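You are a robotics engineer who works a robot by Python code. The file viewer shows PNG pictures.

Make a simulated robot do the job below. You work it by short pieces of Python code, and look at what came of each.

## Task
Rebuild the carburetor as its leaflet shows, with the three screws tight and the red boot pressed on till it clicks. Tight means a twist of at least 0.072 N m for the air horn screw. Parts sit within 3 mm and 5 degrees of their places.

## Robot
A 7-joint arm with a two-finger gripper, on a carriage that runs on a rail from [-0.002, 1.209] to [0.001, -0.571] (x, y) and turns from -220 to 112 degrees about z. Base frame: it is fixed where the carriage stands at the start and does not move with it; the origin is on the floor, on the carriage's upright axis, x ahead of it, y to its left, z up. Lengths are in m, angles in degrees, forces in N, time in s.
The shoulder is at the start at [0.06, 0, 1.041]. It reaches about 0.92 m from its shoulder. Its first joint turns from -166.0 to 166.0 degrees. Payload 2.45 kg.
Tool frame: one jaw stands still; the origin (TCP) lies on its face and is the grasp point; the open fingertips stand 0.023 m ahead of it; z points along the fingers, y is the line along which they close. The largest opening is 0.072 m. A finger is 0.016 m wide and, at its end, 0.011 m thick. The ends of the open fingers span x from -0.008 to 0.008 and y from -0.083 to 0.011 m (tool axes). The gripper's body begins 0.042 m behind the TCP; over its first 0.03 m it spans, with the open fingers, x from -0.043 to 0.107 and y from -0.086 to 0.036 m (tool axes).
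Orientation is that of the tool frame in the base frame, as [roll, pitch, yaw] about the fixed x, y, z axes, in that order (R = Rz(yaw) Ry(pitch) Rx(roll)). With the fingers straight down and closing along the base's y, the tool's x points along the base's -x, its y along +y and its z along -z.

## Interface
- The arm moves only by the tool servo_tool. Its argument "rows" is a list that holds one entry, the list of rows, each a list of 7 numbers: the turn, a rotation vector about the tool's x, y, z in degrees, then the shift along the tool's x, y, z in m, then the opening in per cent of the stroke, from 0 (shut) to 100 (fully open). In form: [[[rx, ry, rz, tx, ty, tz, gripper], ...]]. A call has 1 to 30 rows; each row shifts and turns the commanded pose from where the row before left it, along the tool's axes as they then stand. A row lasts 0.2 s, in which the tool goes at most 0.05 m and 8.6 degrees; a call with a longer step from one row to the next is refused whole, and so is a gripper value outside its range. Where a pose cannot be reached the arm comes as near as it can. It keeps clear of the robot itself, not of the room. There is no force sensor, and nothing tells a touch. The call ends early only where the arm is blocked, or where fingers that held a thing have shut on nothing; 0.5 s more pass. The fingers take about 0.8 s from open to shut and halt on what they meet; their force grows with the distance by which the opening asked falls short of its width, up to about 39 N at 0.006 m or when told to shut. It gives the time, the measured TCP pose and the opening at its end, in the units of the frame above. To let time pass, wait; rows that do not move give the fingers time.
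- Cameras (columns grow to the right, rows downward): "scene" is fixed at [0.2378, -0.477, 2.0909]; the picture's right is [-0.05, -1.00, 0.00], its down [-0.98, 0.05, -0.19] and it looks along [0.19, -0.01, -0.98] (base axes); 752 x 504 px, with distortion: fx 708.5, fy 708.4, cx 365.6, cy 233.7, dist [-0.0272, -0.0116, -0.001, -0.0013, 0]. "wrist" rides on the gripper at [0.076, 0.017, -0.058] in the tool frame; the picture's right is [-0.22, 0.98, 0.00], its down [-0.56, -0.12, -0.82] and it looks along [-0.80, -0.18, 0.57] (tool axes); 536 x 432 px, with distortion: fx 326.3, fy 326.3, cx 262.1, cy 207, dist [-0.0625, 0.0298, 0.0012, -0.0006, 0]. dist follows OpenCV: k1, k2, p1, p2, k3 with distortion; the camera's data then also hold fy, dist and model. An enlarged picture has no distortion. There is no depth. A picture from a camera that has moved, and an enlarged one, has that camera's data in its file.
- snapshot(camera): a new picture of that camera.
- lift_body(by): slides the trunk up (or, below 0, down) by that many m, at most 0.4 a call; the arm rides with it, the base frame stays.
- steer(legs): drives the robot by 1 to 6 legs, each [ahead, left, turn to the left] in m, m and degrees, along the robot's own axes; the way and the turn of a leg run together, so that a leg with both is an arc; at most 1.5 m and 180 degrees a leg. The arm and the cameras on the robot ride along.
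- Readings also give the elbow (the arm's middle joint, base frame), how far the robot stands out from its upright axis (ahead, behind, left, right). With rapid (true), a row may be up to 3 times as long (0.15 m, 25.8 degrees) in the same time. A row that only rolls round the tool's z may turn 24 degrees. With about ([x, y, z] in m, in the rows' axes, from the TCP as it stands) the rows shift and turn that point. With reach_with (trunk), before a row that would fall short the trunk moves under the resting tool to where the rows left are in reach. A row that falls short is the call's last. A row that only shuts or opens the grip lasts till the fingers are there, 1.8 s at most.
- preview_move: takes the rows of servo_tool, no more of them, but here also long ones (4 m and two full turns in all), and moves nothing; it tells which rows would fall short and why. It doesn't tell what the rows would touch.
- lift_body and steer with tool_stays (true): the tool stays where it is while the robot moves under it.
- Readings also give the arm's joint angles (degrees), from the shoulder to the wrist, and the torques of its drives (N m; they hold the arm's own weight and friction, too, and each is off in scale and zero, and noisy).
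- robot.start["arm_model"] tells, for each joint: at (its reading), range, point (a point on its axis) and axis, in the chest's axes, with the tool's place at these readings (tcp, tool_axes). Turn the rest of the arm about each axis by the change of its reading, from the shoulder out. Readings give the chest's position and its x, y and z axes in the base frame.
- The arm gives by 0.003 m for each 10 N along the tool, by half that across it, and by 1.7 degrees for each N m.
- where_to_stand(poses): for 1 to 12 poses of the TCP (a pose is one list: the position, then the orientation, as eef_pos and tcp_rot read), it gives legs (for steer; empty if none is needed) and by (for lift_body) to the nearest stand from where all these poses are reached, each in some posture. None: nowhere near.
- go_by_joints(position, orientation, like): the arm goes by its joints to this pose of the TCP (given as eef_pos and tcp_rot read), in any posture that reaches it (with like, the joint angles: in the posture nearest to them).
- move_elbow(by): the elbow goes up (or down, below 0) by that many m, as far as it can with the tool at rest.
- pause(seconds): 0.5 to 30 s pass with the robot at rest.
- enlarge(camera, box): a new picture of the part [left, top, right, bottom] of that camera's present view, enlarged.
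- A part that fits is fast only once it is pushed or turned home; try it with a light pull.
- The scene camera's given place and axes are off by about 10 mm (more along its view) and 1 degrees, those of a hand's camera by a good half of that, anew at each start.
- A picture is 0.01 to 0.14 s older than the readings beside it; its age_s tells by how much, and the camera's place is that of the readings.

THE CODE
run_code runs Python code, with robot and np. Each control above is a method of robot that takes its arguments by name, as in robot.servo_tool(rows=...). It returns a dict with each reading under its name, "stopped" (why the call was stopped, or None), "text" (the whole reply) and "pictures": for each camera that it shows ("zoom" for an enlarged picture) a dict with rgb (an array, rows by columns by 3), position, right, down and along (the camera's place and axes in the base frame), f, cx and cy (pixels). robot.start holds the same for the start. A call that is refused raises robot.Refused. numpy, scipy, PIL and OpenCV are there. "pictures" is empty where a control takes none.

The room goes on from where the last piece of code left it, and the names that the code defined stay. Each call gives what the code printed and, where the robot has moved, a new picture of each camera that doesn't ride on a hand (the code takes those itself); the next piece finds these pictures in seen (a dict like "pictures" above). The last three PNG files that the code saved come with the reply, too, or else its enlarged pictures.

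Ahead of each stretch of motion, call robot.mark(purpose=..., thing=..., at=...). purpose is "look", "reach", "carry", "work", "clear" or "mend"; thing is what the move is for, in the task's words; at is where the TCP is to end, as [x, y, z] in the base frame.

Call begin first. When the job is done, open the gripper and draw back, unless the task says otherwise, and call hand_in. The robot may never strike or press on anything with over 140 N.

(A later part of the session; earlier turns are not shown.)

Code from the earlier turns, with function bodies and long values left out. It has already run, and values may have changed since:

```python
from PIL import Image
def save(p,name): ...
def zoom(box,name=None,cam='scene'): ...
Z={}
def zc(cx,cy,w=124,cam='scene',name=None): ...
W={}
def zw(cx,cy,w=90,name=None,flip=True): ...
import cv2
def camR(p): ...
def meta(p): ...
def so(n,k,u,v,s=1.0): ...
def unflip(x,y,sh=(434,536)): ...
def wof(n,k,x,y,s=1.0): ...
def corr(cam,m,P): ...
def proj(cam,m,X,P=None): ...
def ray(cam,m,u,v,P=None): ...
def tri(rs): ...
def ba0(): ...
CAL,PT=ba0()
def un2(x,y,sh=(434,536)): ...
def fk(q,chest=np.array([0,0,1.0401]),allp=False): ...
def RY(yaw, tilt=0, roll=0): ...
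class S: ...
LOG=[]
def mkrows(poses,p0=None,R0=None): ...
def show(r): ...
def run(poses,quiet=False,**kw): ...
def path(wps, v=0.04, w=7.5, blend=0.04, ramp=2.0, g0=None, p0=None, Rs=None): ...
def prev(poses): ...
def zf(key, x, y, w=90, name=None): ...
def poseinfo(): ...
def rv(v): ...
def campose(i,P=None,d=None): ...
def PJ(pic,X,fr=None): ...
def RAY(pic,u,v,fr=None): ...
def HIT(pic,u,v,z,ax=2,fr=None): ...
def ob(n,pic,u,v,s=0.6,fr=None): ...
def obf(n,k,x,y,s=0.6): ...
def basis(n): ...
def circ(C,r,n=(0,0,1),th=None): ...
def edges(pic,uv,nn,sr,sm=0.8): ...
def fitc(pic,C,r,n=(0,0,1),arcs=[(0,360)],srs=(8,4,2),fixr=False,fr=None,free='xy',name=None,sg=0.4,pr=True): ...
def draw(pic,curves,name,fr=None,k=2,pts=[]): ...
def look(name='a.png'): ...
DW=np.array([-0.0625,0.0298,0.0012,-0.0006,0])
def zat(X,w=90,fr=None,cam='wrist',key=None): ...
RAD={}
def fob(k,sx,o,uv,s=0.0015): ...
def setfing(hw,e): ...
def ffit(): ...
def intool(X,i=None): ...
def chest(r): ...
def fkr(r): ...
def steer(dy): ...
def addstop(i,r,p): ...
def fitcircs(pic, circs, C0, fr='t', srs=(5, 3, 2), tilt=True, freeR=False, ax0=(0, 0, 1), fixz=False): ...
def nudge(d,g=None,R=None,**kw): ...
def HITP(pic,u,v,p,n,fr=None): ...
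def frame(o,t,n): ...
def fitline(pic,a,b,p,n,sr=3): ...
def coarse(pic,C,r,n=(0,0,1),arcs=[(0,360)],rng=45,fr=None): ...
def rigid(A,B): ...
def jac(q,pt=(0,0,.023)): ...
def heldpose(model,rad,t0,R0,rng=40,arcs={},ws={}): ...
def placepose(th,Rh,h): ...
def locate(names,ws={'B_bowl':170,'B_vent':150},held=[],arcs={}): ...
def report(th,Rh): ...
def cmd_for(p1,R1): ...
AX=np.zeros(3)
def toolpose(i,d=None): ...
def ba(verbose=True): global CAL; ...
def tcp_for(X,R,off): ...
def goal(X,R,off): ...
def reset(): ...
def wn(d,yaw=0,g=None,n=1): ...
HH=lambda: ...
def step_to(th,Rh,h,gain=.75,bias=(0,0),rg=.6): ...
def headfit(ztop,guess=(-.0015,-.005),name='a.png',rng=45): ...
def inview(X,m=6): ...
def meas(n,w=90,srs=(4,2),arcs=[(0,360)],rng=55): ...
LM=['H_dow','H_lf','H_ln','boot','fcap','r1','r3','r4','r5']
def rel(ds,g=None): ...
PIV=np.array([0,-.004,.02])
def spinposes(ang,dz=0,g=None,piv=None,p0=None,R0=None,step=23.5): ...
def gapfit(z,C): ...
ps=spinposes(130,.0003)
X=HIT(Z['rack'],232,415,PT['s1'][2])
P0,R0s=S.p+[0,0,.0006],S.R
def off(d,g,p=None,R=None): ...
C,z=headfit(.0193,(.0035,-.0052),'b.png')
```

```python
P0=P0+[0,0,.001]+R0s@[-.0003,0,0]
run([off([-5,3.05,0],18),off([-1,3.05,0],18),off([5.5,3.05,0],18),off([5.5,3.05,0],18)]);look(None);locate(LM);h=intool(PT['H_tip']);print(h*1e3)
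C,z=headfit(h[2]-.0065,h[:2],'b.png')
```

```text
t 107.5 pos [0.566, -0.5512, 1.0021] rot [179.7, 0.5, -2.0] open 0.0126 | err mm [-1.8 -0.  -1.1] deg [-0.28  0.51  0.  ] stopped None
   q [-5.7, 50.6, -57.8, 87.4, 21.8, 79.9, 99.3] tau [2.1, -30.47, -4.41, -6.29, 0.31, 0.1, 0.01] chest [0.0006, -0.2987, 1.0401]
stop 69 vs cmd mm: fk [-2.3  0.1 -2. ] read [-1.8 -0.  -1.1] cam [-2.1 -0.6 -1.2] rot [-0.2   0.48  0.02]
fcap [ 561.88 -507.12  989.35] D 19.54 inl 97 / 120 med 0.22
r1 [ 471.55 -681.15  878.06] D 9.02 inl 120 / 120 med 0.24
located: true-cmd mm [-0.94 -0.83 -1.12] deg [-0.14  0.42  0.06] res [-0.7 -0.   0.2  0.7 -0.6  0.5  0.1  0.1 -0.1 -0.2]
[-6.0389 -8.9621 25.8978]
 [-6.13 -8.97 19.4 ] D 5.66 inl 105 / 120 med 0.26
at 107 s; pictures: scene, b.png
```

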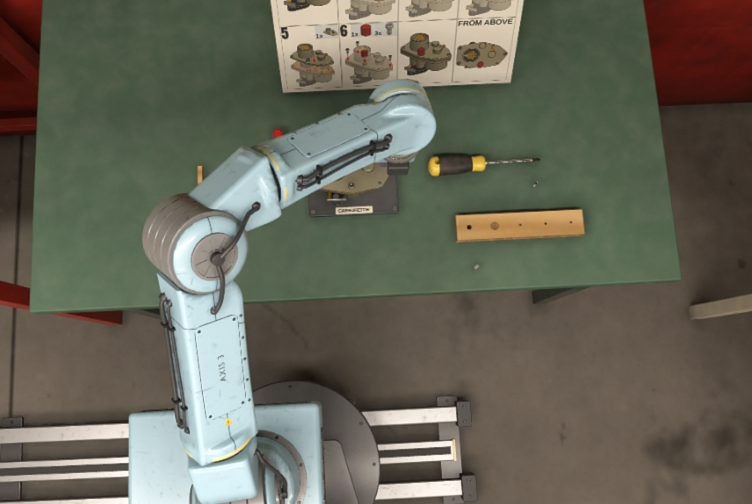

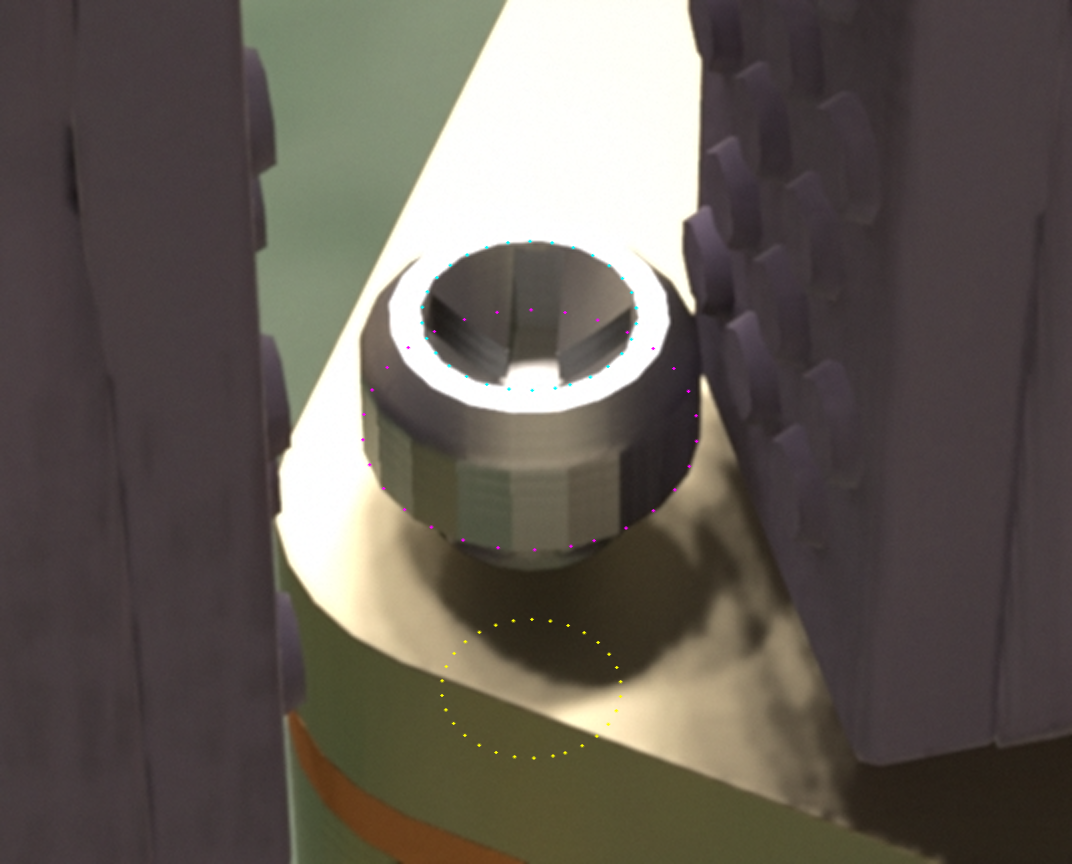

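```python
import inspect,time
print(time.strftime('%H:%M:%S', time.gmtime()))
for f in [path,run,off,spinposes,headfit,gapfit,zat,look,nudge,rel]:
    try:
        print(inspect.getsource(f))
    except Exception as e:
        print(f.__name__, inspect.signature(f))
print(S.p,S.g)
print(S.last['text'])
look('now')
```

```text
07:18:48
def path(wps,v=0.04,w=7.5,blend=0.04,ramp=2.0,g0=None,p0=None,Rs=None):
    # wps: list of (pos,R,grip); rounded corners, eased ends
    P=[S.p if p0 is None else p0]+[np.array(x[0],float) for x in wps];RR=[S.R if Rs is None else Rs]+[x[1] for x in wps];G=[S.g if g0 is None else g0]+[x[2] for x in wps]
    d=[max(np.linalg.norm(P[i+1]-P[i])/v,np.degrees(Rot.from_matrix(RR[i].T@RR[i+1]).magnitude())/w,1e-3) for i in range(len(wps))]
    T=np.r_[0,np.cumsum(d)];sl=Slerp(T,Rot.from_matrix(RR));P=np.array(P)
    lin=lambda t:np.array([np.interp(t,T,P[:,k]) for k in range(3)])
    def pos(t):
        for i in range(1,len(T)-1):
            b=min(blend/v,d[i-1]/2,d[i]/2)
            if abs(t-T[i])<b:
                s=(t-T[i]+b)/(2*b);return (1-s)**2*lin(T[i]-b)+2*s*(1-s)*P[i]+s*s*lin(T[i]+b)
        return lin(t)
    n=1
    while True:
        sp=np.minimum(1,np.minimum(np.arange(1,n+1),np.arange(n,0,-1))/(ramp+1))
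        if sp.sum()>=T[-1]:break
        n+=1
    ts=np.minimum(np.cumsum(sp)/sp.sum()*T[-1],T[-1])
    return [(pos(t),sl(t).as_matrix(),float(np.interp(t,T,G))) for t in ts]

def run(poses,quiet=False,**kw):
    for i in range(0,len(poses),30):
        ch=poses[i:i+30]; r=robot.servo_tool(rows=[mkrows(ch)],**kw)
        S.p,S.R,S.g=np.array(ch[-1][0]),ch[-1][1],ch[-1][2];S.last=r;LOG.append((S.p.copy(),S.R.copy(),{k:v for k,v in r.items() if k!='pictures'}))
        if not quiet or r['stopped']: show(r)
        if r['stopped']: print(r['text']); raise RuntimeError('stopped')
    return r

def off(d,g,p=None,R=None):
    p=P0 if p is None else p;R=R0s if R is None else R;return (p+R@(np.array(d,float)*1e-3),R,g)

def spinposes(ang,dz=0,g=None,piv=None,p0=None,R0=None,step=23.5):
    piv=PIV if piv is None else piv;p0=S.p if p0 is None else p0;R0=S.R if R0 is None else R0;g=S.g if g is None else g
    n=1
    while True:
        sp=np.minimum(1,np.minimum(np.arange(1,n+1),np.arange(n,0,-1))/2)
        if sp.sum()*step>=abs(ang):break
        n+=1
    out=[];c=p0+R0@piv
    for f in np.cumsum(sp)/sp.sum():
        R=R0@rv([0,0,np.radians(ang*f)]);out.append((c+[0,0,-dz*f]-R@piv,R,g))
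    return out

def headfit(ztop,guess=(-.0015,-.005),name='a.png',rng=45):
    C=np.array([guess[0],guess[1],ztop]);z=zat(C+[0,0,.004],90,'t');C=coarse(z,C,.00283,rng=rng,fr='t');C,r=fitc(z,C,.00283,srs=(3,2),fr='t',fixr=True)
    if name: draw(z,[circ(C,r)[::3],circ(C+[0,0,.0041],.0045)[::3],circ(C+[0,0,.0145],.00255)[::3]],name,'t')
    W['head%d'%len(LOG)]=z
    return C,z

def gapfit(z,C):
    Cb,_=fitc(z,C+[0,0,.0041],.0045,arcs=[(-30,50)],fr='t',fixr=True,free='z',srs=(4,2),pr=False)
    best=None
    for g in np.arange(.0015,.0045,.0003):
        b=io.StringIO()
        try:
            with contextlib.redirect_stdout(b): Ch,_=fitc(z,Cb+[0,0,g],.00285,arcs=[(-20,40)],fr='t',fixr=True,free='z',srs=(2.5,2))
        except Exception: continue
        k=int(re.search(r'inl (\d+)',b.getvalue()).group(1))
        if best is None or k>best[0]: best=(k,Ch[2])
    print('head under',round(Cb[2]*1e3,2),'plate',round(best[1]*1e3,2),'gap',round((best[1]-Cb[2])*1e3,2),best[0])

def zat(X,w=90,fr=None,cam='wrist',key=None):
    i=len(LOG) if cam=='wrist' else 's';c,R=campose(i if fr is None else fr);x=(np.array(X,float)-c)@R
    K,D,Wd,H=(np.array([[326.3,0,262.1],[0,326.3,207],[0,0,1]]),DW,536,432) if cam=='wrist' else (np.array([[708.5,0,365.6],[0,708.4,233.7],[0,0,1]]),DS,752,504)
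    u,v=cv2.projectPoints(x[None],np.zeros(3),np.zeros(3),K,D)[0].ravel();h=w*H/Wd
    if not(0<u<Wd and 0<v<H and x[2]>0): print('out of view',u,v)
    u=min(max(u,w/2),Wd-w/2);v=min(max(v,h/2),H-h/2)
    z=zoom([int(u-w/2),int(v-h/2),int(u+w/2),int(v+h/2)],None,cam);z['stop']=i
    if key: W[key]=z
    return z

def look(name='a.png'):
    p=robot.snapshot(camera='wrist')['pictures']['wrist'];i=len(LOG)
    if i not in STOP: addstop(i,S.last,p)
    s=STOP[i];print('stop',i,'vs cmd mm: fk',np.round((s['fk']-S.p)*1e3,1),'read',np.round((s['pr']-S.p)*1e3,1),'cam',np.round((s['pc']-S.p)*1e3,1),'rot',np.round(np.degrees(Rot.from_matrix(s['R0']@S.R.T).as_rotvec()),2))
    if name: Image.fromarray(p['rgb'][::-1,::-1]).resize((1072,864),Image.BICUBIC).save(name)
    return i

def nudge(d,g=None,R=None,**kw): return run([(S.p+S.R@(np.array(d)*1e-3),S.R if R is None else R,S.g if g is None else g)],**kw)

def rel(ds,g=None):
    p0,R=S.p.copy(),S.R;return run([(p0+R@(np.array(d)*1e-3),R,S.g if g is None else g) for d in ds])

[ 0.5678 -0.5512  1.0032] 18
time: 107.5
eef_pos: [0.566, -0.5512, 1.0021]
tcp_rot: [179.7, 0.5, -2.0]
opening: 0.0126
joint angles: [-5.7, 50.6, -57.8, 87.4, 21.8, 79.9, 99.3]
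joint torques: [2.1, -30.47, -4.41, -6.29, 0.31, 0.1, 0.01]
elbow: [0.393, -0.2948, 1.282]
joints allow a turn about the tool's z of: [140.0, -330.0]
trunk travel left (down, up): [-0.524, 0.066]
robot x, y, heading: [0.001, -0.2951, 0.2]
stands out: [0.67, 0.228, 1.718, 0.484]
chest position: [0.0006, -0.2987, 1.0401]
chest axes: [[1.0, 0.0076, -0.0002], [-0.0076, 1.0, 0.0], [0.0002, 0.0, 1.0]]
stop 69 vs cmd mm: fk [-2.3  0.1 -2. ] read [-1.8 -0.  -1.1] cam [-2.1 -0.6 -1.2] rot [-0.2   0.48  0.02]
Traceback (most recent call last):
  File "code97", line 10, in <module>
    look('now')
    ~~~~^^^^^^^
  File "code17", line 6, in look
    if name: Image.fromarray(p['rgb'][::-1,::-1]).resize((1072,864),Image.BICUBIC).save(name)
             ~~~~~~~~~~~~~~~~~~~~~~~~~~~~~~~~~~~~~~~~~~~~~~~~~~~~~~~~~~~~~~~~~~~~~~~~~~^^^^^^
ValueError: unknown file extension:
at 107 s; pictures: none, as the robot has not moved
```

```python
look('a.png')
C,z=headfit(.0192,(-.0061,-.009),'b.png')
gapfit(z,C)
p=robot.snapshot(camera='scene')['pictures']['scene'];Image.fromarray(p['rgb']).resize((1504,1008),Image.BICUBIC).save('c.png')
print(robot.start['arm_model'])
```

```text
stop 69 vs cmd mm: fk [-2.3  0.1 -2. ] read [-1.8 -0.  -1.1] cam [-2.1 -0.6 -1.2] rot [-0.2   0.48  0.02]
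 [-5.91 -8.91 19.2 ] D 5.66 inl 106 / 120 med 0.26
head under 23.32 plate 25.79 gap 2.47 18
{'at': [82.1, 15.68, -8.29, 88.59, -24.46, 90.49, -117.42], 'range': [[-164.0, 164.0], [-84.0, 118.0], [-147.0, 147.0], [2.0, 147.0], [-164.0, 164.0], [-164.0, 164.0], [-172.0, 172.0]], 'point': [[0.06, 0.0, -0.1684], [0.06, 0.0, 0.0], [0.0645, -0.0326, 0.1172], [0.0746, -0.1455, 0.3805], [0.0749, -0.2554, 0.3924], [0.0725, -0.4692, 0.3387], [0.0725, -0.4692, 0.2687]], 'axis': [[0.0, 0.0, -1.0], [0.9905, 0.1374, 0.0], [0.0371, -0.2676, 0.9628], [0.9992, -0.0016, -0.039], [-0.011, -0.9698, -0.2436], [0.7687, -0.3988, -0.5001], [0.0001, 0.0, -1.0]], 'slides': [False, False, False, False, False, False, False], 'tcp': [0.0725, -0.4692, 0.1571], 'tool_axes': [[-1.0, 0.0, -0.0001], [0.0, 1.0, 0.0], [0.0001, 0.0, -1.0]]}
at 107 s; pictures: a.png, b.png, c.png
```

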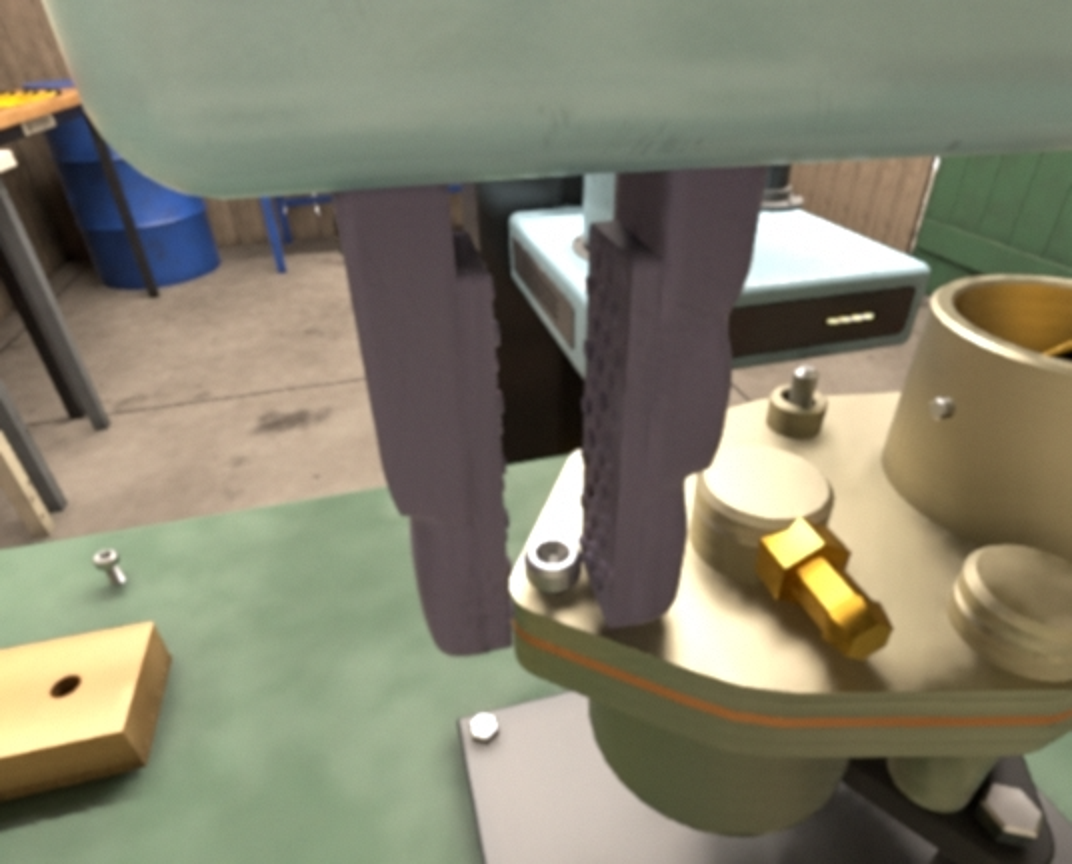

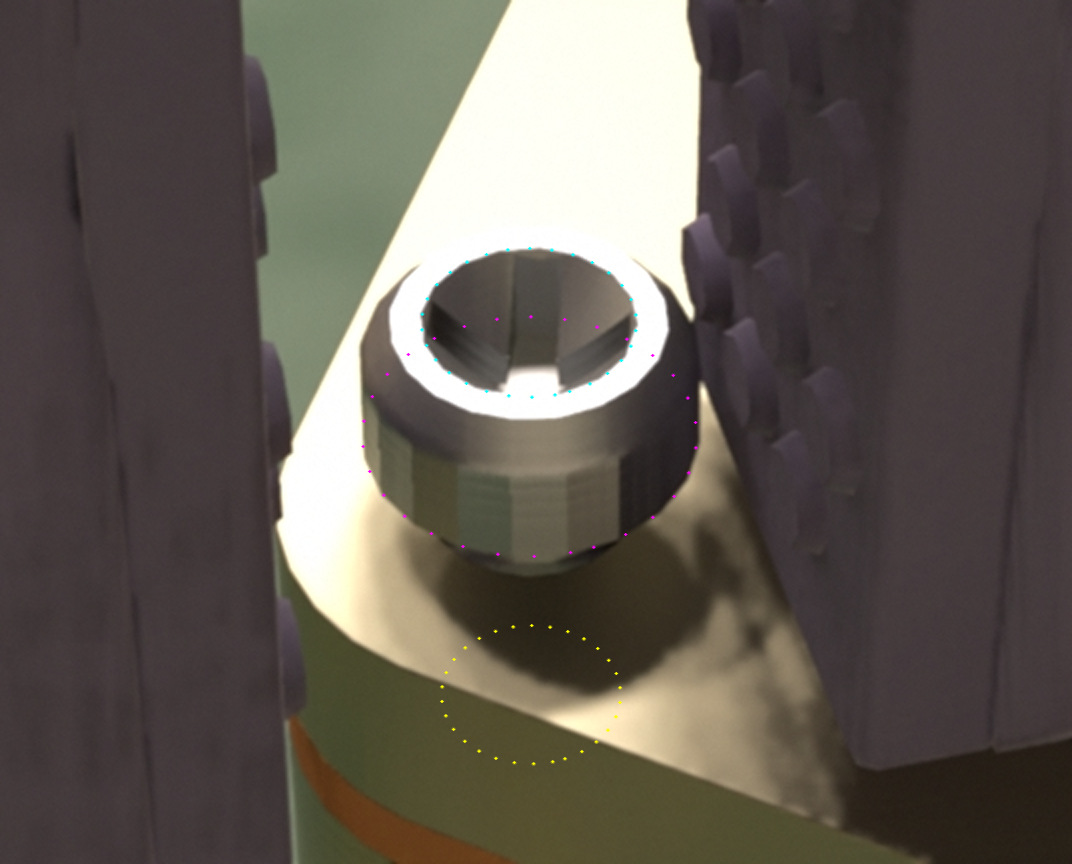

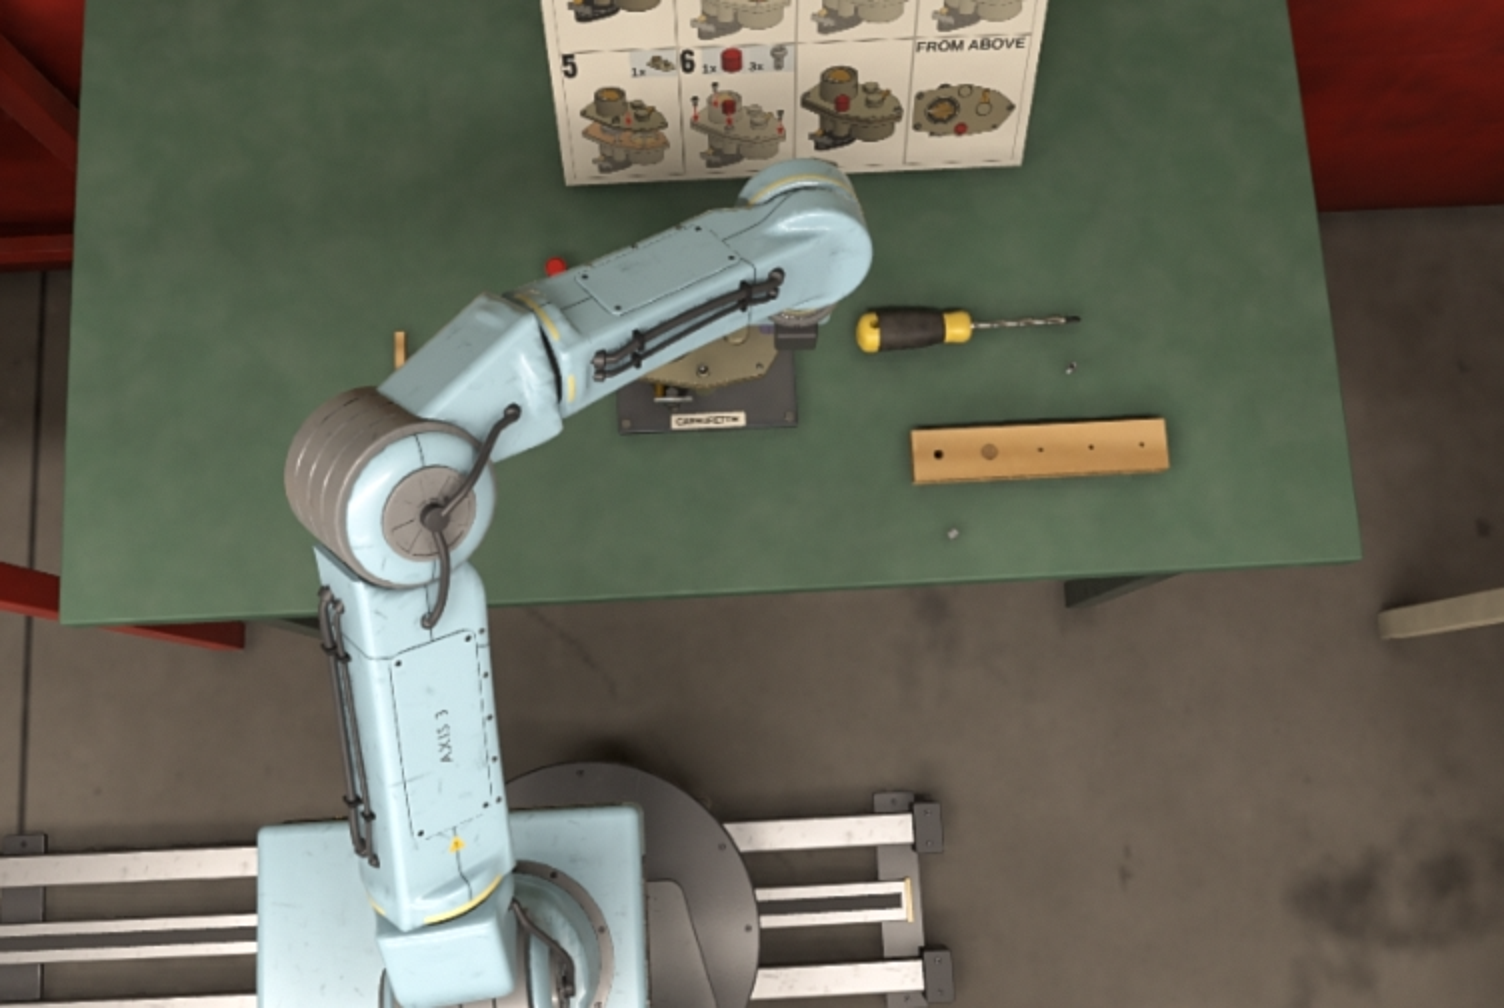

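```python
for i in range(len(LOG)-9,len(LOG)):
    p,R,r=LOG[i]
    print(i+1,np.round(p,4),'yaw',round(np.degrees(np.arctan2(R[1,0],R[0,0])),1),'err',np.round((np.array(r['eef_pos'])-p)*1e3,1),r['tcp_rot'],r['opening'],r['joint angles'] if 'joint angles' in r else r.keys(),r.get('joint torques'))
for k,v in PT.items(): print(k,np.round(v,4),RAD.get(k))
print(P0,R0s,PIV,AX)
```

```text
61 [ 0.5435 -0.7612  0.8934] yaw -110.0 err [-1.7  1.3  0.6] [179.9, 0.0, -109.8] 0.0077 [48.2, 60.4, 8.7, 61.0, -28.1, 69.8, -128.3] [1.78, -38.72, 1.03, -8.58, 0.24, -0.04, -0.01]
62 [ 0.5588 -0.5448  1.0145] yaw -57.0 err [-2.   2.1 -0.9] [179.8, -0.1, -57.0] 0.0077 [41.2, 37.0, 22.6, 89.8, -34.5, 66.4, -154.3] [2.07, -30.16, 1.91, -7.65, 0.34, -0.05, -0.02]
63 [ 0.5596 -0.5468  1.0131] yaw -57.0 err [-2.9  0.4 -0.5] [179.8, -0.1, -57.1] 0.0077 [41.3, 37.3, 22.6, 89.3, -34.6, 66.5, -154.5] [1.4, -30.32, 1.78, -7.66, 0.29, -0.08, 0.05]
64 [ 0.5598 -0.5462  1.0096] yaw -57.0 err [-2.3  1.4  0.9] [179.8, 0.0, -57.1] 0.0077 [41.2, 37.6, 22.5, 89.3, -34.6, 66.2, -154.3] [1.89, -30.92, 1.93, -7.76, 0.36, -0.11, 0.03]
65 [ 0.5595 -0.5462  1.0027] yaw -57.0 err [-2.   2.1 -0.7] [179.8, 0.0, -57.0] 0.0077 [41.2, 38.0, 22.4, 90.0, -34.5, 65.0, -153.7] [2.43, -29.75, 1.68, -7.91, 0.16, -0.11, -0.04]
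66 [ 0.566  -0.5415  1.0019] yaw 128.0 err [-2.3  1.  -0.4] [-179.9, -0.2, 127.7] 0.0083 [13.0, 38.4, -20.7, 89.0, -2.4, 65.3, -3.4] [2.35, -29.07, -2.04, -7.98, 0.05, -0.51, -0.01]
67 [ 0.5627 -0.548   1.0016] yaw -2.0 err [-3.2  1.2 -0.1] [-179.7, 0.4, -2.2] 0.0076 [-6.3, 50.0, -58.0, 88.9, 22.3, 79.4, 99.2] [3.48, -29.89, -5.49, -6.53, 0.31, -0.5, 0.02]
68 [ 0.5577 -0.5473  1.0022] yaw -2.0 err [-2.4  0.1 -1.6] [179.8, 0.3, -2.0] 0.0126 [-6.6, 49.6, -58.2, 90.0, 22.5, 78.4, 98.8] [1.7, -29.67, -4.49, -6.37, 0.3, 0.07, -0.02]
69 [ 0.5678 -0.5512  1.0032] yaw -2.0 err [-1.8 -0.  -1.1] [179.7, 0.5, -2.0] 0.0126 [-5.7, 50.6, -57.8, 87.4, 21.8, 79.9, 99.3] [2.1, -30.47, -4.41, -6.29, 0.31, 0.1, 0.01]
B_tip [ 0.5609 -0.5429  0.9683] (0.00225, (0, 0, 1))
b1 [ 0.6078 -0.5528  0.8701] None
b2 [ 0.5139 -0.5532  0.87  ] None
boot [ 0.6599 -0.3506  0.8783] (0.006, (0, 0, 1))
d_tip [ 0.5917 -0.8219  0.8639] None
f_pin [ 0.6212 -0.1561  0.9092] None
g_dow [ 0.5979 -0.2867  0.8728] (np.float64(0.002769780369192728), array([-0.1729,  0.0017,  0.9849]))
g_lo [ 0.5347 -0.3238  0.862 ] (np.float64(0.006667798326433266), array([-0.1729,  0.0017,  0.9849]))
g_rl [ 0.5312 -0.3839  0.8612] (np.float64(0.0028000466713052155), array([-0.1712,  0.0009,  0.9852]))
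g_ru [ 0.578  -0.3909  0.8694] (np.float64(0.0027544353258943796), array([-0.1729,  0.0017,  0.9849]))
g_tip [ 0.5722 -0.2646  0.8684] (np.float64(0.0027918250070153292), array([-0.1729,  0.0017,  0.9849]))
g_up [ 0.5933 -0.3325  0.872 ] (np.float64(0.0068401926285736), array([-0.1729,  0.0017,  0.9849]))
h_boss [ 0.7673 -0.1642  0.8705] (np.float64(0.003570071243200639), (0, 0, 1))
h_dow [ 0.8127 -0.1563  0.8641] (0.0028, (0, 0, 1))
h_lr [ 0.7069 -0.1648  0.864 ] (np.float64(0.002792801609208345), (0, 0, 1))
h_tip [ 0.8268 -0.1253  0.8641] (0.0028, (0, 0, 1))
jet [ 0.6544 -0.5809  0.8963] (0.00145, (0, 0, 1))
p_top [ 0.5253 -0.9355  0.9124] None
r1 [ 0.4711 -0.6811  0.8781] (np.float64(0.004458329727783293), (0, 0, 1))
r2 [ 0.4711 -0.7261  0.8781] None
r3 [ 0.4713 -0.7711  0.8781] (np.float64(0.002291173170291595), (0, 0, 1))
r4 [ 0.4713 -0.8161  0.878 ] (np.float64(0.0022601391753011985), (0, 0, 1))
r5 [ 0.4713 -0.8611  0.8781] (np.float64(0.0022920746850981066), (0, 0, 1))
rc1 [ 0.4931 -0.8833  0.8781] None
rc2 [ 0.4496 -0.8831  0.878 ] None
s1 [ 0.5463 -0.7629  0.8738] None
s2 [ 0.5463 -0.8076  0.8739] None
v_top [ 0.418  -0.2238  0.8913] None
B_dowtop [ 0.5319 -0.5249  0.9754] (0.0015, (0, 0, 1))
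B_jet [ 0.5898 -0.4788  0.9682] (0.0042, (0, 0, 1))
B_lf [ 0.5847 -0.4189  0.9683] (0.00225, (0, 0, 1))
B_ln [ 0.5367 -0.4189  0.9682] (0.00225, (0, 0, 1))
B_pump [ 0.5299 -0.4789  0.9682] (0.0072, (0, 0, 1))
B_bowl [ 0.5609 -0.5069  0.9682] (0.0239, (0, 0, 1))
B_vent [ 0.5609 -0.4509  0.9682] (0.0189, (0, 0, 1))
h_ll [ 0.7008 -0.1173  0.864 ] (0.0028, (0, 0, 1))
f_rim [ 0.621  -0.1562  0.8842] None
B_dowbase [ 0.5318 -0.5249  0.9682] (0.0025, (0, 0, 1))
H_tip [ 0.5609 -0.5429  0.9762] (0.00283, (0, 0, 1))
H_dow [ 0.5319 -0.5249  0.9762] (0.00283, (0, 0, 1))
H_ln [ 0.5367 -0.4189  0.9762] (0.00283, (0, 0, 1))
H_lf [ 0.5848 -0.4188  0.9763] (0.00283, (0, 0, 1))
jcap [ 0.59   -0.4793  0.9842] (np.float64(0.007973223648793163), (0, 0, 1))
fcap [ 0.5609 -0.5069  0.9893] (0.00978, (0, 0, 1))
s3 [ 0.4011 -0.6892  0.8738] (0.00283, (0, 0, 1))
[ 0.5624 -0.548   1.0032] [[ 0.9994 -0.0349 -0.    ]
 [-0.0349 -0.9994 -0.    ]
 [-0.      0.     -1.    ]] [ 0.    -0.004  0.02 ] [0.0015 0.0007 0.    ]
at 107 s; pictures: none, as the robot has not moved
```

```python
robot.mark(purpose='work',thing='first screw',at=[float(v) for v in off([.5,-2.4,0],18)[0]])
run([off([5.5,0,0],18),off([5.5,-2.4,0],18),off([3,-2.4,0],18),off([.5,-2.4,0],18),off([.5,-2.4,0],18)])
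look(None)
C,z=headfit(.0192,(-.0015,-.005),'b.png');gapfit(z,C)
```

```text
t 108.5 pos [0.5621, -0.5471, 1.0029] rot [179.5, 0.2, -1.9] open 0.0126 | err mm [-0.9 -1.5 -0.3] deg [-0.49  0.22  0.1 ] stopped None
   q [-6.7, 50.0, -58.2, 88.9, 22.2, 78.8, 99.4] tau [0.22, -30.29, -3.79, -5.28, 0.49, 0.66, 0.02] chest [0.0005, -0.2991, 1.0401]
stop 70 vs cmd mm: fk [-1.2 -1.5 -1.3] read [-0.9 -1.5 -0.3] cam [-2.6 -2.8 -0.7] rot [-0.46  0.24  0.09]
 [-2.25 -5.22 19.2 ] D 5.66 inl 99 / 120 med 0.48
head under 23.27 plate 25.72 gap 2.44 19
at 109 s; pictures: scene, b.png
```

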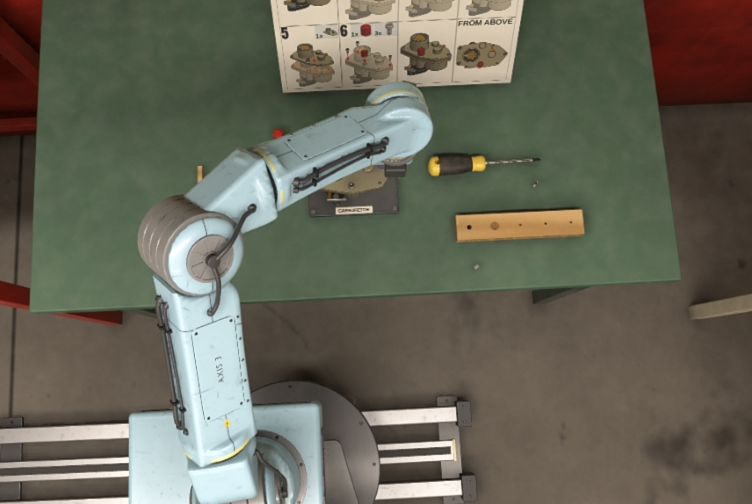

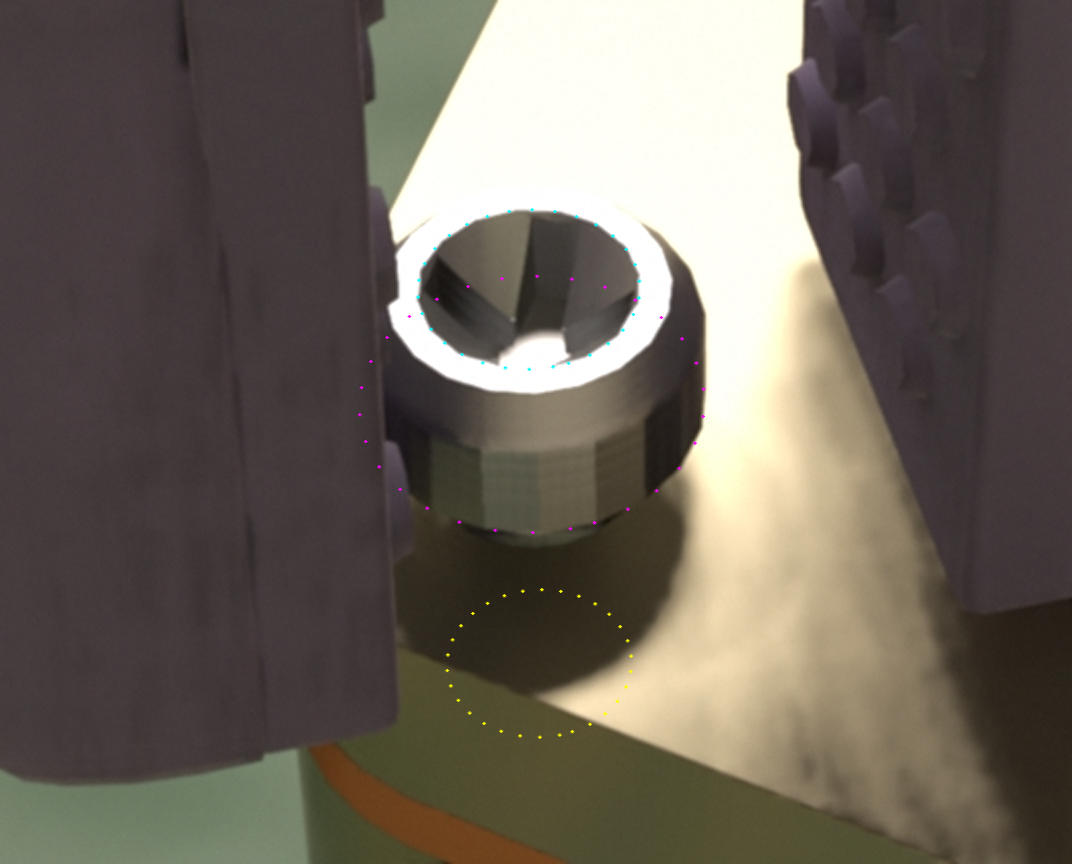

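```python
def arc(c0,c1,y0,y1,g,piv0=PIV,piv1=None,step=23.5,pivm=None):
    # hand turns from yaw y0 to y1 about the screw axis; c = pivot point (world)
    piv1=piv0 if piv1 is None else piv1;n=1
    while True:
        sp=np.minimum(1,np.minimum(np.arange(1,n+1),np.arange(n,0,-1))/2)
        if sp.sum()*step>=abs(y1-y0):break
        n+=1
    out=[]
    for k,f in enumerate(np.cumsum(sp)/sp.sum()):
        R=RY(y0+(y1-y0)*f);pv=piv0+(piv1-piv0)*f
        if pivm is not None and k<n-1: pv=pivm
        out.append((np.array(c0)+(np.array(c1)-c0)*f-R@pv,R,g))
    return out
PIVO=PIV+[0,-.0018,0]
c1=np.array([.5627,-.5425,.9832]);UP=np.array([0,0,1e-3])
robot.mark(purpose='work',thing='first screw',at=[.5627,-.5465,1.003])
ps=[(c1+.2*UP-RY(-2)@PIV,RY(-2),18),(c1+.2*UP-RY(-2)@PIV,RY(-2),0)]+arc(c1+.2*UP,c1,-2,-115,0)
prev(ps)
run(ps)
```

```text
every row is in reach
t 111.0 pos [0.5566, -0.541, 1.0023] rot [179.9, -0.2, -115.1] open 0.0078 | err mm [-2.5 -0.2 -0.9] deg [-0.14  0.18 -0.1 ] stopped None
   q [-13.8, 79.6, -100.4, 90.5, 35.7, 124.4, 173.3] tau [0.35, -33.22, -7.17, -1.56, 0.64, 0.52, -0.02] chest [0.0005, -0.299, 1.0398]
at 111 s; pictures: scene
```

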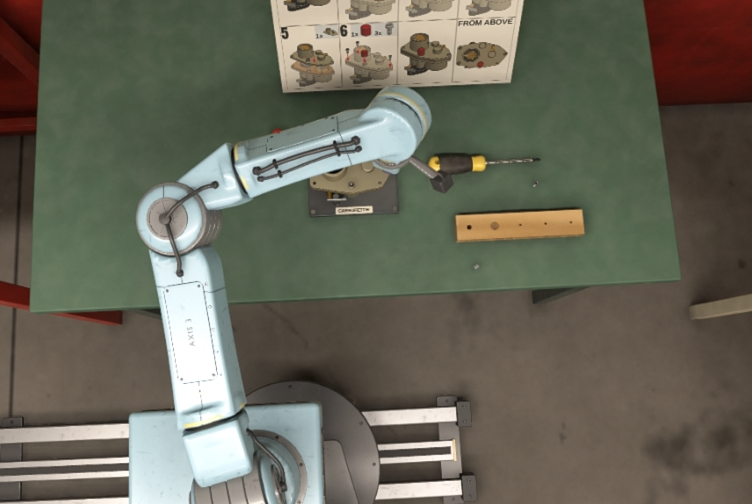

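```python
look('a.png');print(S.last['elbow'],S.last["joints allow a turn about the tool's z of"])
C,z=headfit(.0195,(-.0015,-.0047),'b.png');gapfit(z,C)
```

```text
stop 71 vs cmd mm: fk [-1.9 -0.3 -1.1] read [-2.5 -0.2 -0.9] cam [-1.2 -0.  -0.1] rot [-0.16  0.15 -0.09]
[0.456, -0.2374, 1.1215] [30.0, -360.0]
 [-0.88 -4.54 19.5 ] D 5.66 inl 114 / 120 med 0.25
head under 23.56 plate 25.54 gap 1.98 15
at 111 s; pictures: a.png, b.png
```

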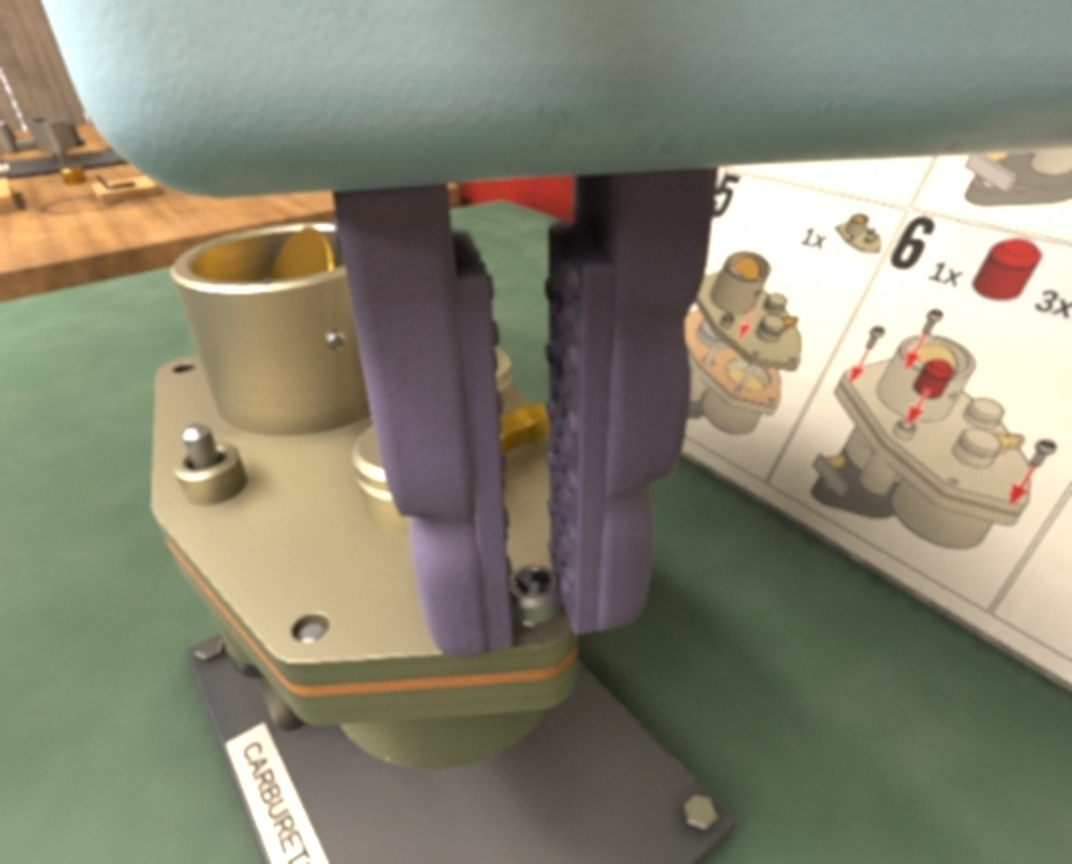

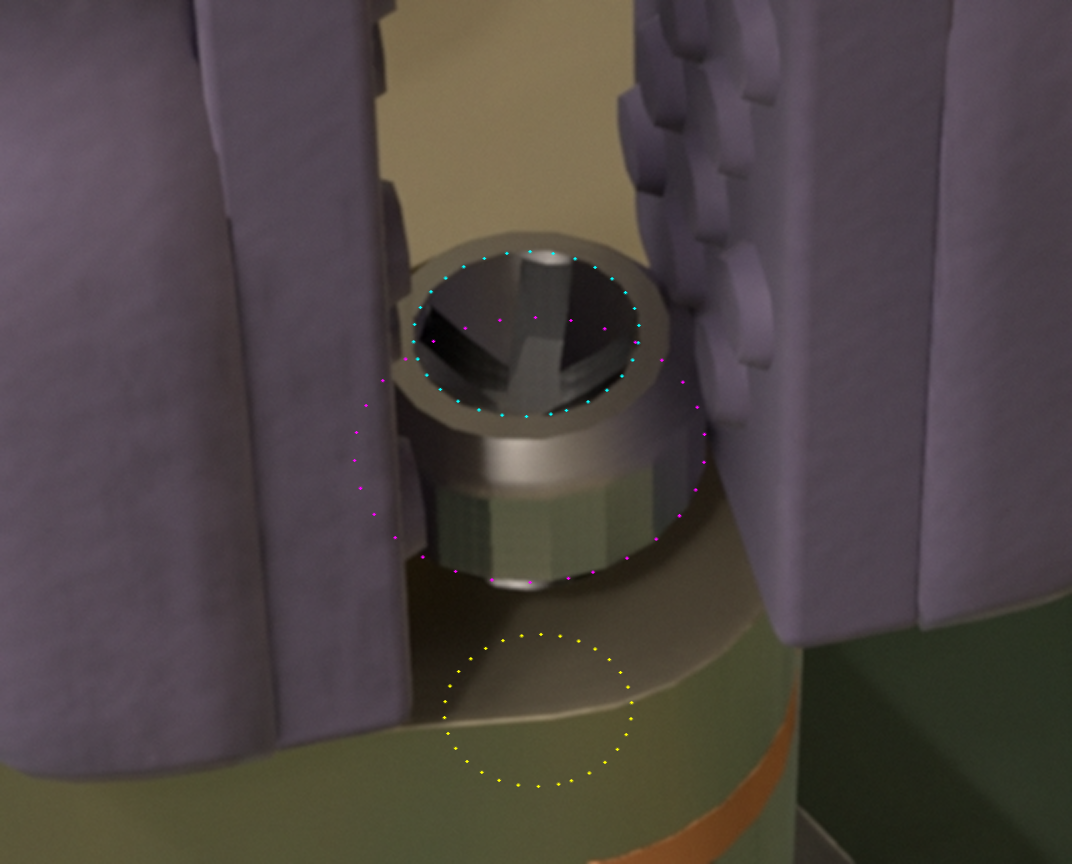

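```python
c2=np.array([.5628,-.5435,.9832+.0012])
ps=[(c1+.5*UP-RY(-115)@PIVO,RY(-115),19)]
ps=[(S.p,S.R,19)]+arc(c1+.6*UP,c2,-115,295,19,PIVO,PIV+[0,-.0008,0],pivm=PIVO)
ps.append(ps[-1])
print(len(ps));prev(ps)
run(ps)
look(None);C,z=headfit(.0207,(-.0015,-.0055),'b.png');gapfit(z,C)
```

```text
21
every row is in reach
Traceback (most recent call last):
  File "code103", line 6, in <module>
    run(ps)
    ~~~^^^^
  File "code12", line 20, in run
    ch=poses[i:i+30]; r=robot.servo_tool(rows=[mkrows(ch)],**kw)
                        ~~~~~~~~~~~~~~~~^^^^^^^^^^^^^^^^^^^^^^^^
Refused: row 2 steps farther than a row can; nothing moved
at 111 s; pictures: scene
```

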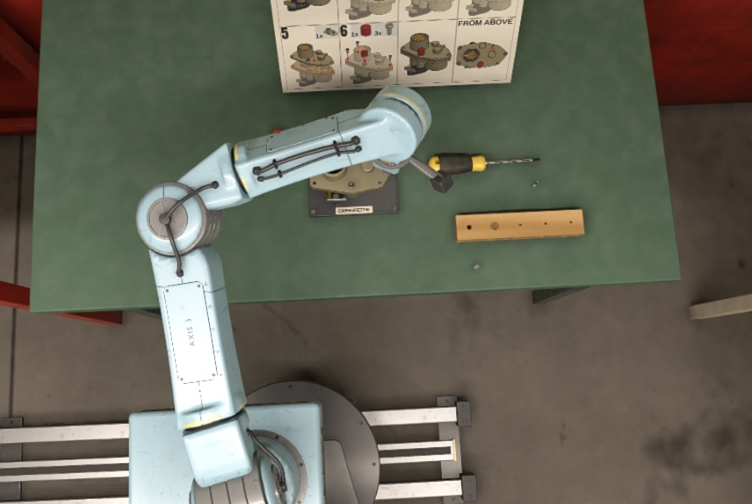

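```python
def runa(poses,about,quiet=False,**kw):
    about=np.array(about,float)
    for i in range(0,len(poses),30):
        ch=poses[i:i+30];rows=mkrows([(p+R@about,R,g) for p,R,g in ch],S.p+S.R@about,S.R)
        rows=[[0.0 if abs(v)<1e-9 else v for v in r] for r in rows]
        r=robot.servo_tool(rows=[rows],about=[float(v) for v in about],**kw)
        S.p,S.R,S.g=np.array(ch[-1][0]),ch[-1][1],ch[-1][2];S.last=r;LOG.append((S.p.copy(),S.R.copy(),{k:v for k,v in r.items() if k!='pictures'}))
        if not quiet or r['stopped']: show(r)
        if r['stopped']: print(r['text']); raise RuntimeError('stopped')
    return r
def at(c,yaw,g,piv=PIV): return (np.array(c)-RY(yaw)@piv,RY(yaw),g)
PIVH=PIV+[0,-.0008,0]
def mk(step): return [(S.p,S.R,19),at(c1+.6*UP,-107,19,PIVO)]+arc(c1+.6*UP,c2,-107,287,19,PIVO,step=step)+[at(c2,295,19,PIVH)]*2
try:
    runa(mk(23.5),PIVO);print('about ok')
except robot.Refused as e:
    print(e);run(mk(19))
look(None);C,z=headfit(.0207,(-.0015,-.0055),'b.png');gapfit(z,C)
```

```text
row 4 steps farther than a row can; nothing moved
t 116.9 pos [0.5568, -0.5454, 1.005] rot [179.8, 0.1, -64.7] open 0.0138 | err mm [-1.6  0.1  0.6] deg [0.01 0.22 0.3 ] stopped None
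   q [31.0, 36.3, 6.3, 90.1, -21.9, 63.2, -155.0] tau [1.99, -30.12, 0.51, -8.29, 0.38, 0.04, 0.05] chest [0.0004, -0.2987, 1.0402]
stop 72 vs cmd mm: fk [-2.2  0.  -1.5] read [-1.6  0.1  0.6] cam [-1.9 -0.7 -0.1] rot [-0.07  0.18  0.23]
 [-1.65 -5.68 20.7 ] D 5.66 inl 112 / 120 med 0.29
head under 24.84 plate 26.86 gap 2.02 15
at 117 s; pictures: scene, b.png
```

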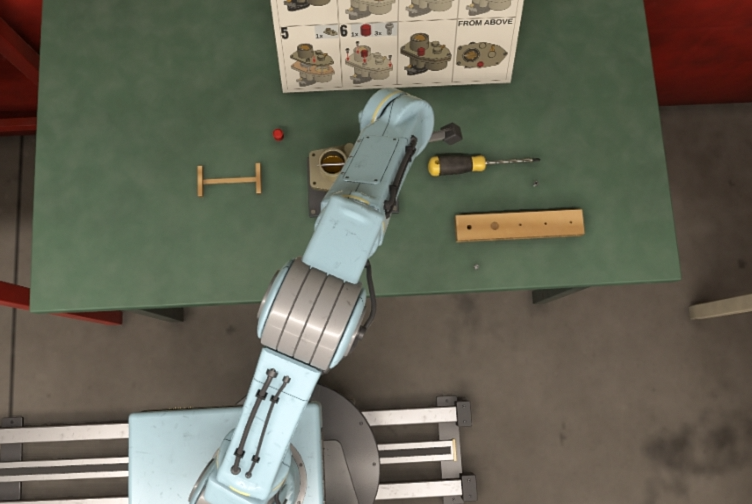

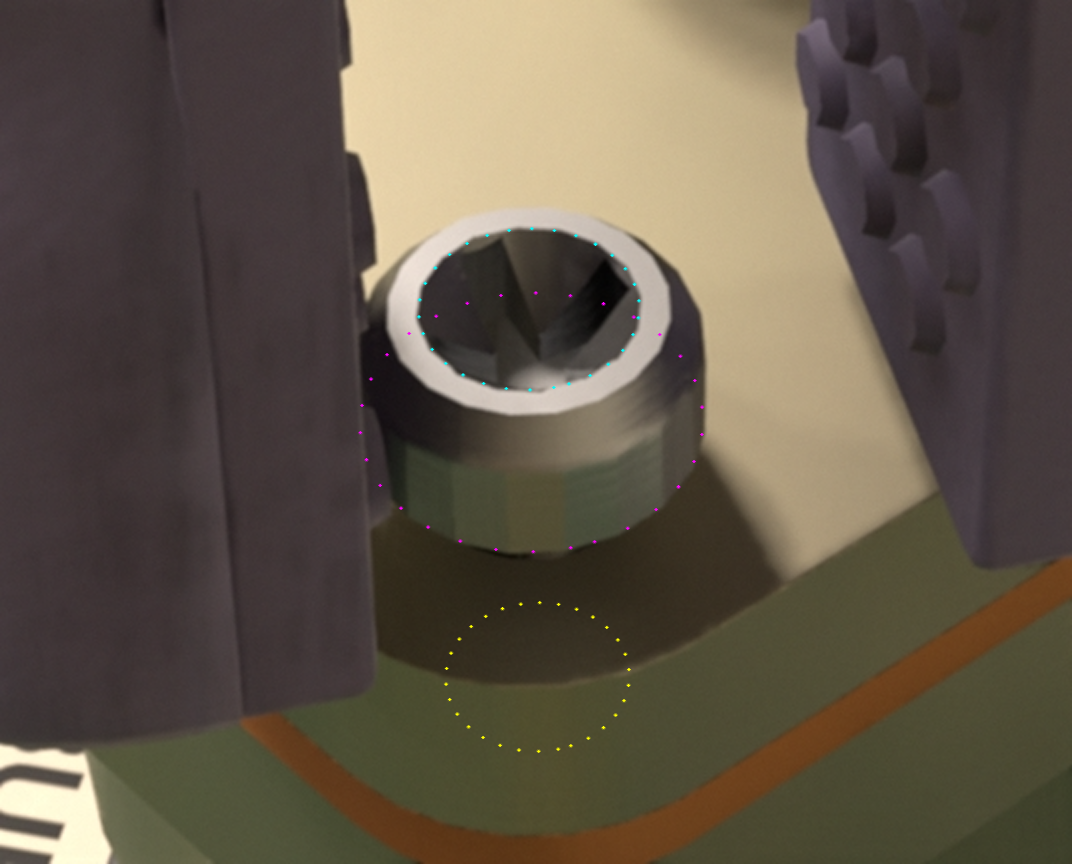

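```python
ps=[at(c2,295,19),at(c2,295,0)]+arc(c2,c1,295,-90,0)
run(ps)
look(None);C,z=headfit(.0207,(-.0015,-.0047),'b.png')
def taus(n=8):
    return np.array([robot.snapshot(camera='wrist')['joint torques'] for _ in range(n)])
try:
    T=taus(4);print(T)
except Exception as e: print(repr(e))
```

```text
t 121.7 pos [0.5562, -0.5426, 1.0026] rot [179.8, -0.2, -90.3] open 0.0076 | err mm [-2.5 -0.1 -0.6] deg [-0.2  0.2 -0.3] stopped None
   q [-13.9, 76.2, -96.2, 90.2, 36.0, 118.1, 153.1] tau [0.82, -31.57, -6.65, -2.01, 0.86, 0.41, -0.01] chest [0.0003, -0.2988, 1.0399]
stop 73 vs cmd mm: fk [-2.1 -1.2 -1.2] read [-2.5 -0.1 -0.6] cam [-1.3 -1.  -0.8] rot [-0.16  0.23 -0.34]
 [-1.97 -4.61 20.7 ] D 5.66 inl 90 / 120 med 0.3
KeyError('joint torques')
at 122 s; pictures: scene, b.png
```

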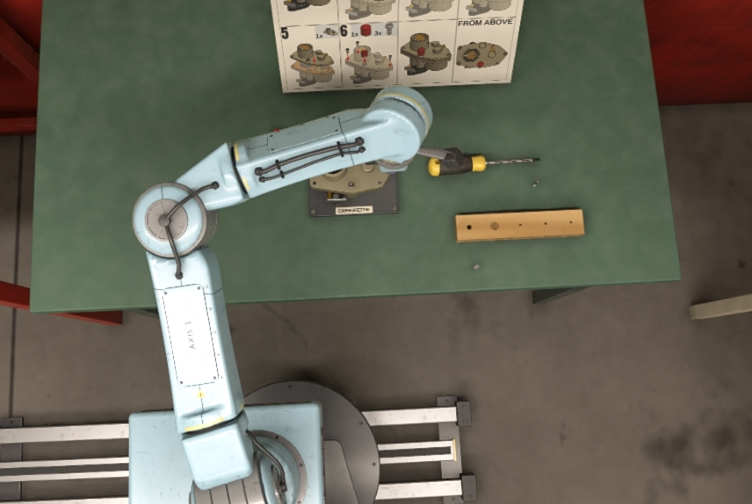

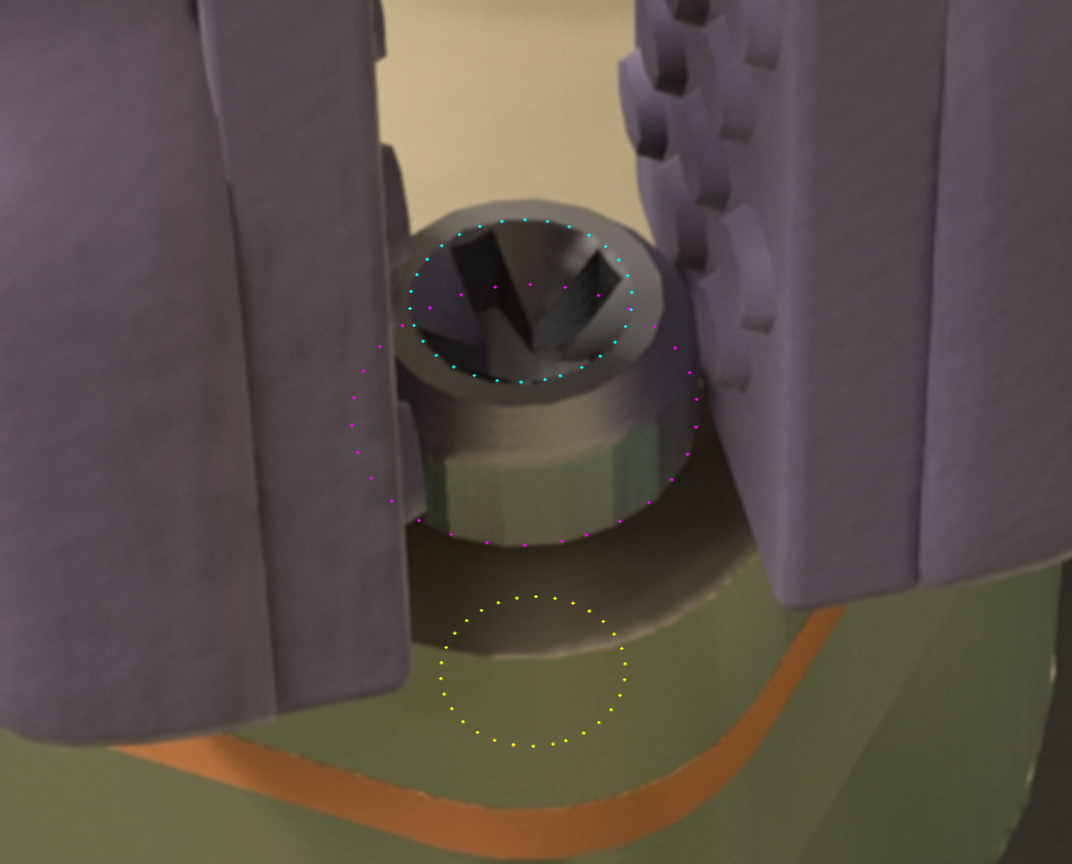

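```python
z72=W['head72'];z73=W['head73'];z71=W['head71']
def edge_r(z,pts,C,zp):
    return [np.round(np.linalg.norm(HIT(z,unflip(z,p) ,zp,'t')[:2]-C[:2])*1e3,2) for p in pts]
```

```text
at 122 s; pictures: none, as the robot has not moved
```

```python
def hit(z,x,y,zz): return HIT(z,*unflip(x,y,z['rgb'].shape[:2]),zz,fr='t')
for z,pts,C,zp in [(z72,[(450,677),(520,684),(600,678),(700,641)],(-1.65,-5.68),26.86),(z71,[(520,720),(600,708),(700,674)],(-.88,-4.54),25.54)]:
    print([np.round(np.linalg.norm(hit(z,x,y,zp*1e-3)[:2]*1e3-C),2) for x,y in pts])
for zp in [25.4,25.6,25.8,26]:
    print(zp,[np.round(np.linalg.norm(hit(z73,x,y,zp*1e-3)[:2]*1e3-(-1.97,-4.61)),2) for x,y in [(450,653),(520,658),(600,649),(700,607)]])
Cb,_=fitc(z73,np.array([-1.97,-4.61,24.8])*1e-3,.0045,arcs=[(-30,50)],fr='t',fixr=True,free='z',srs=(4,2))
```

```text
[np.float64(7.04), np.float64(6.99), np.float64(7.04), np.float64(7.13)]
[np.float64(7.15), np.float64(7.04), np.float64(7.19)]
25.4 [np.float64(7.57), np.float64(7.54), np.float64(7.55), np.float64(7.49)]
25.6 [np.float64(7.41), np.float64(7.38), np.float64(7.39), np.float64(7.36)]
25.8 [np.float64(7.26), np.float64(7.22), np.float64(7.23), np.float64(7.23)]
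26 [np.float64(7.1), np.float64(7.05), np.float64(7.08), np.float64(7.1)]
 [-1.97 -4.61 24.83] D 9.0 inl 26 / 27 med 0.21
at 122 s; pictures: none, as the robot has not moved
```

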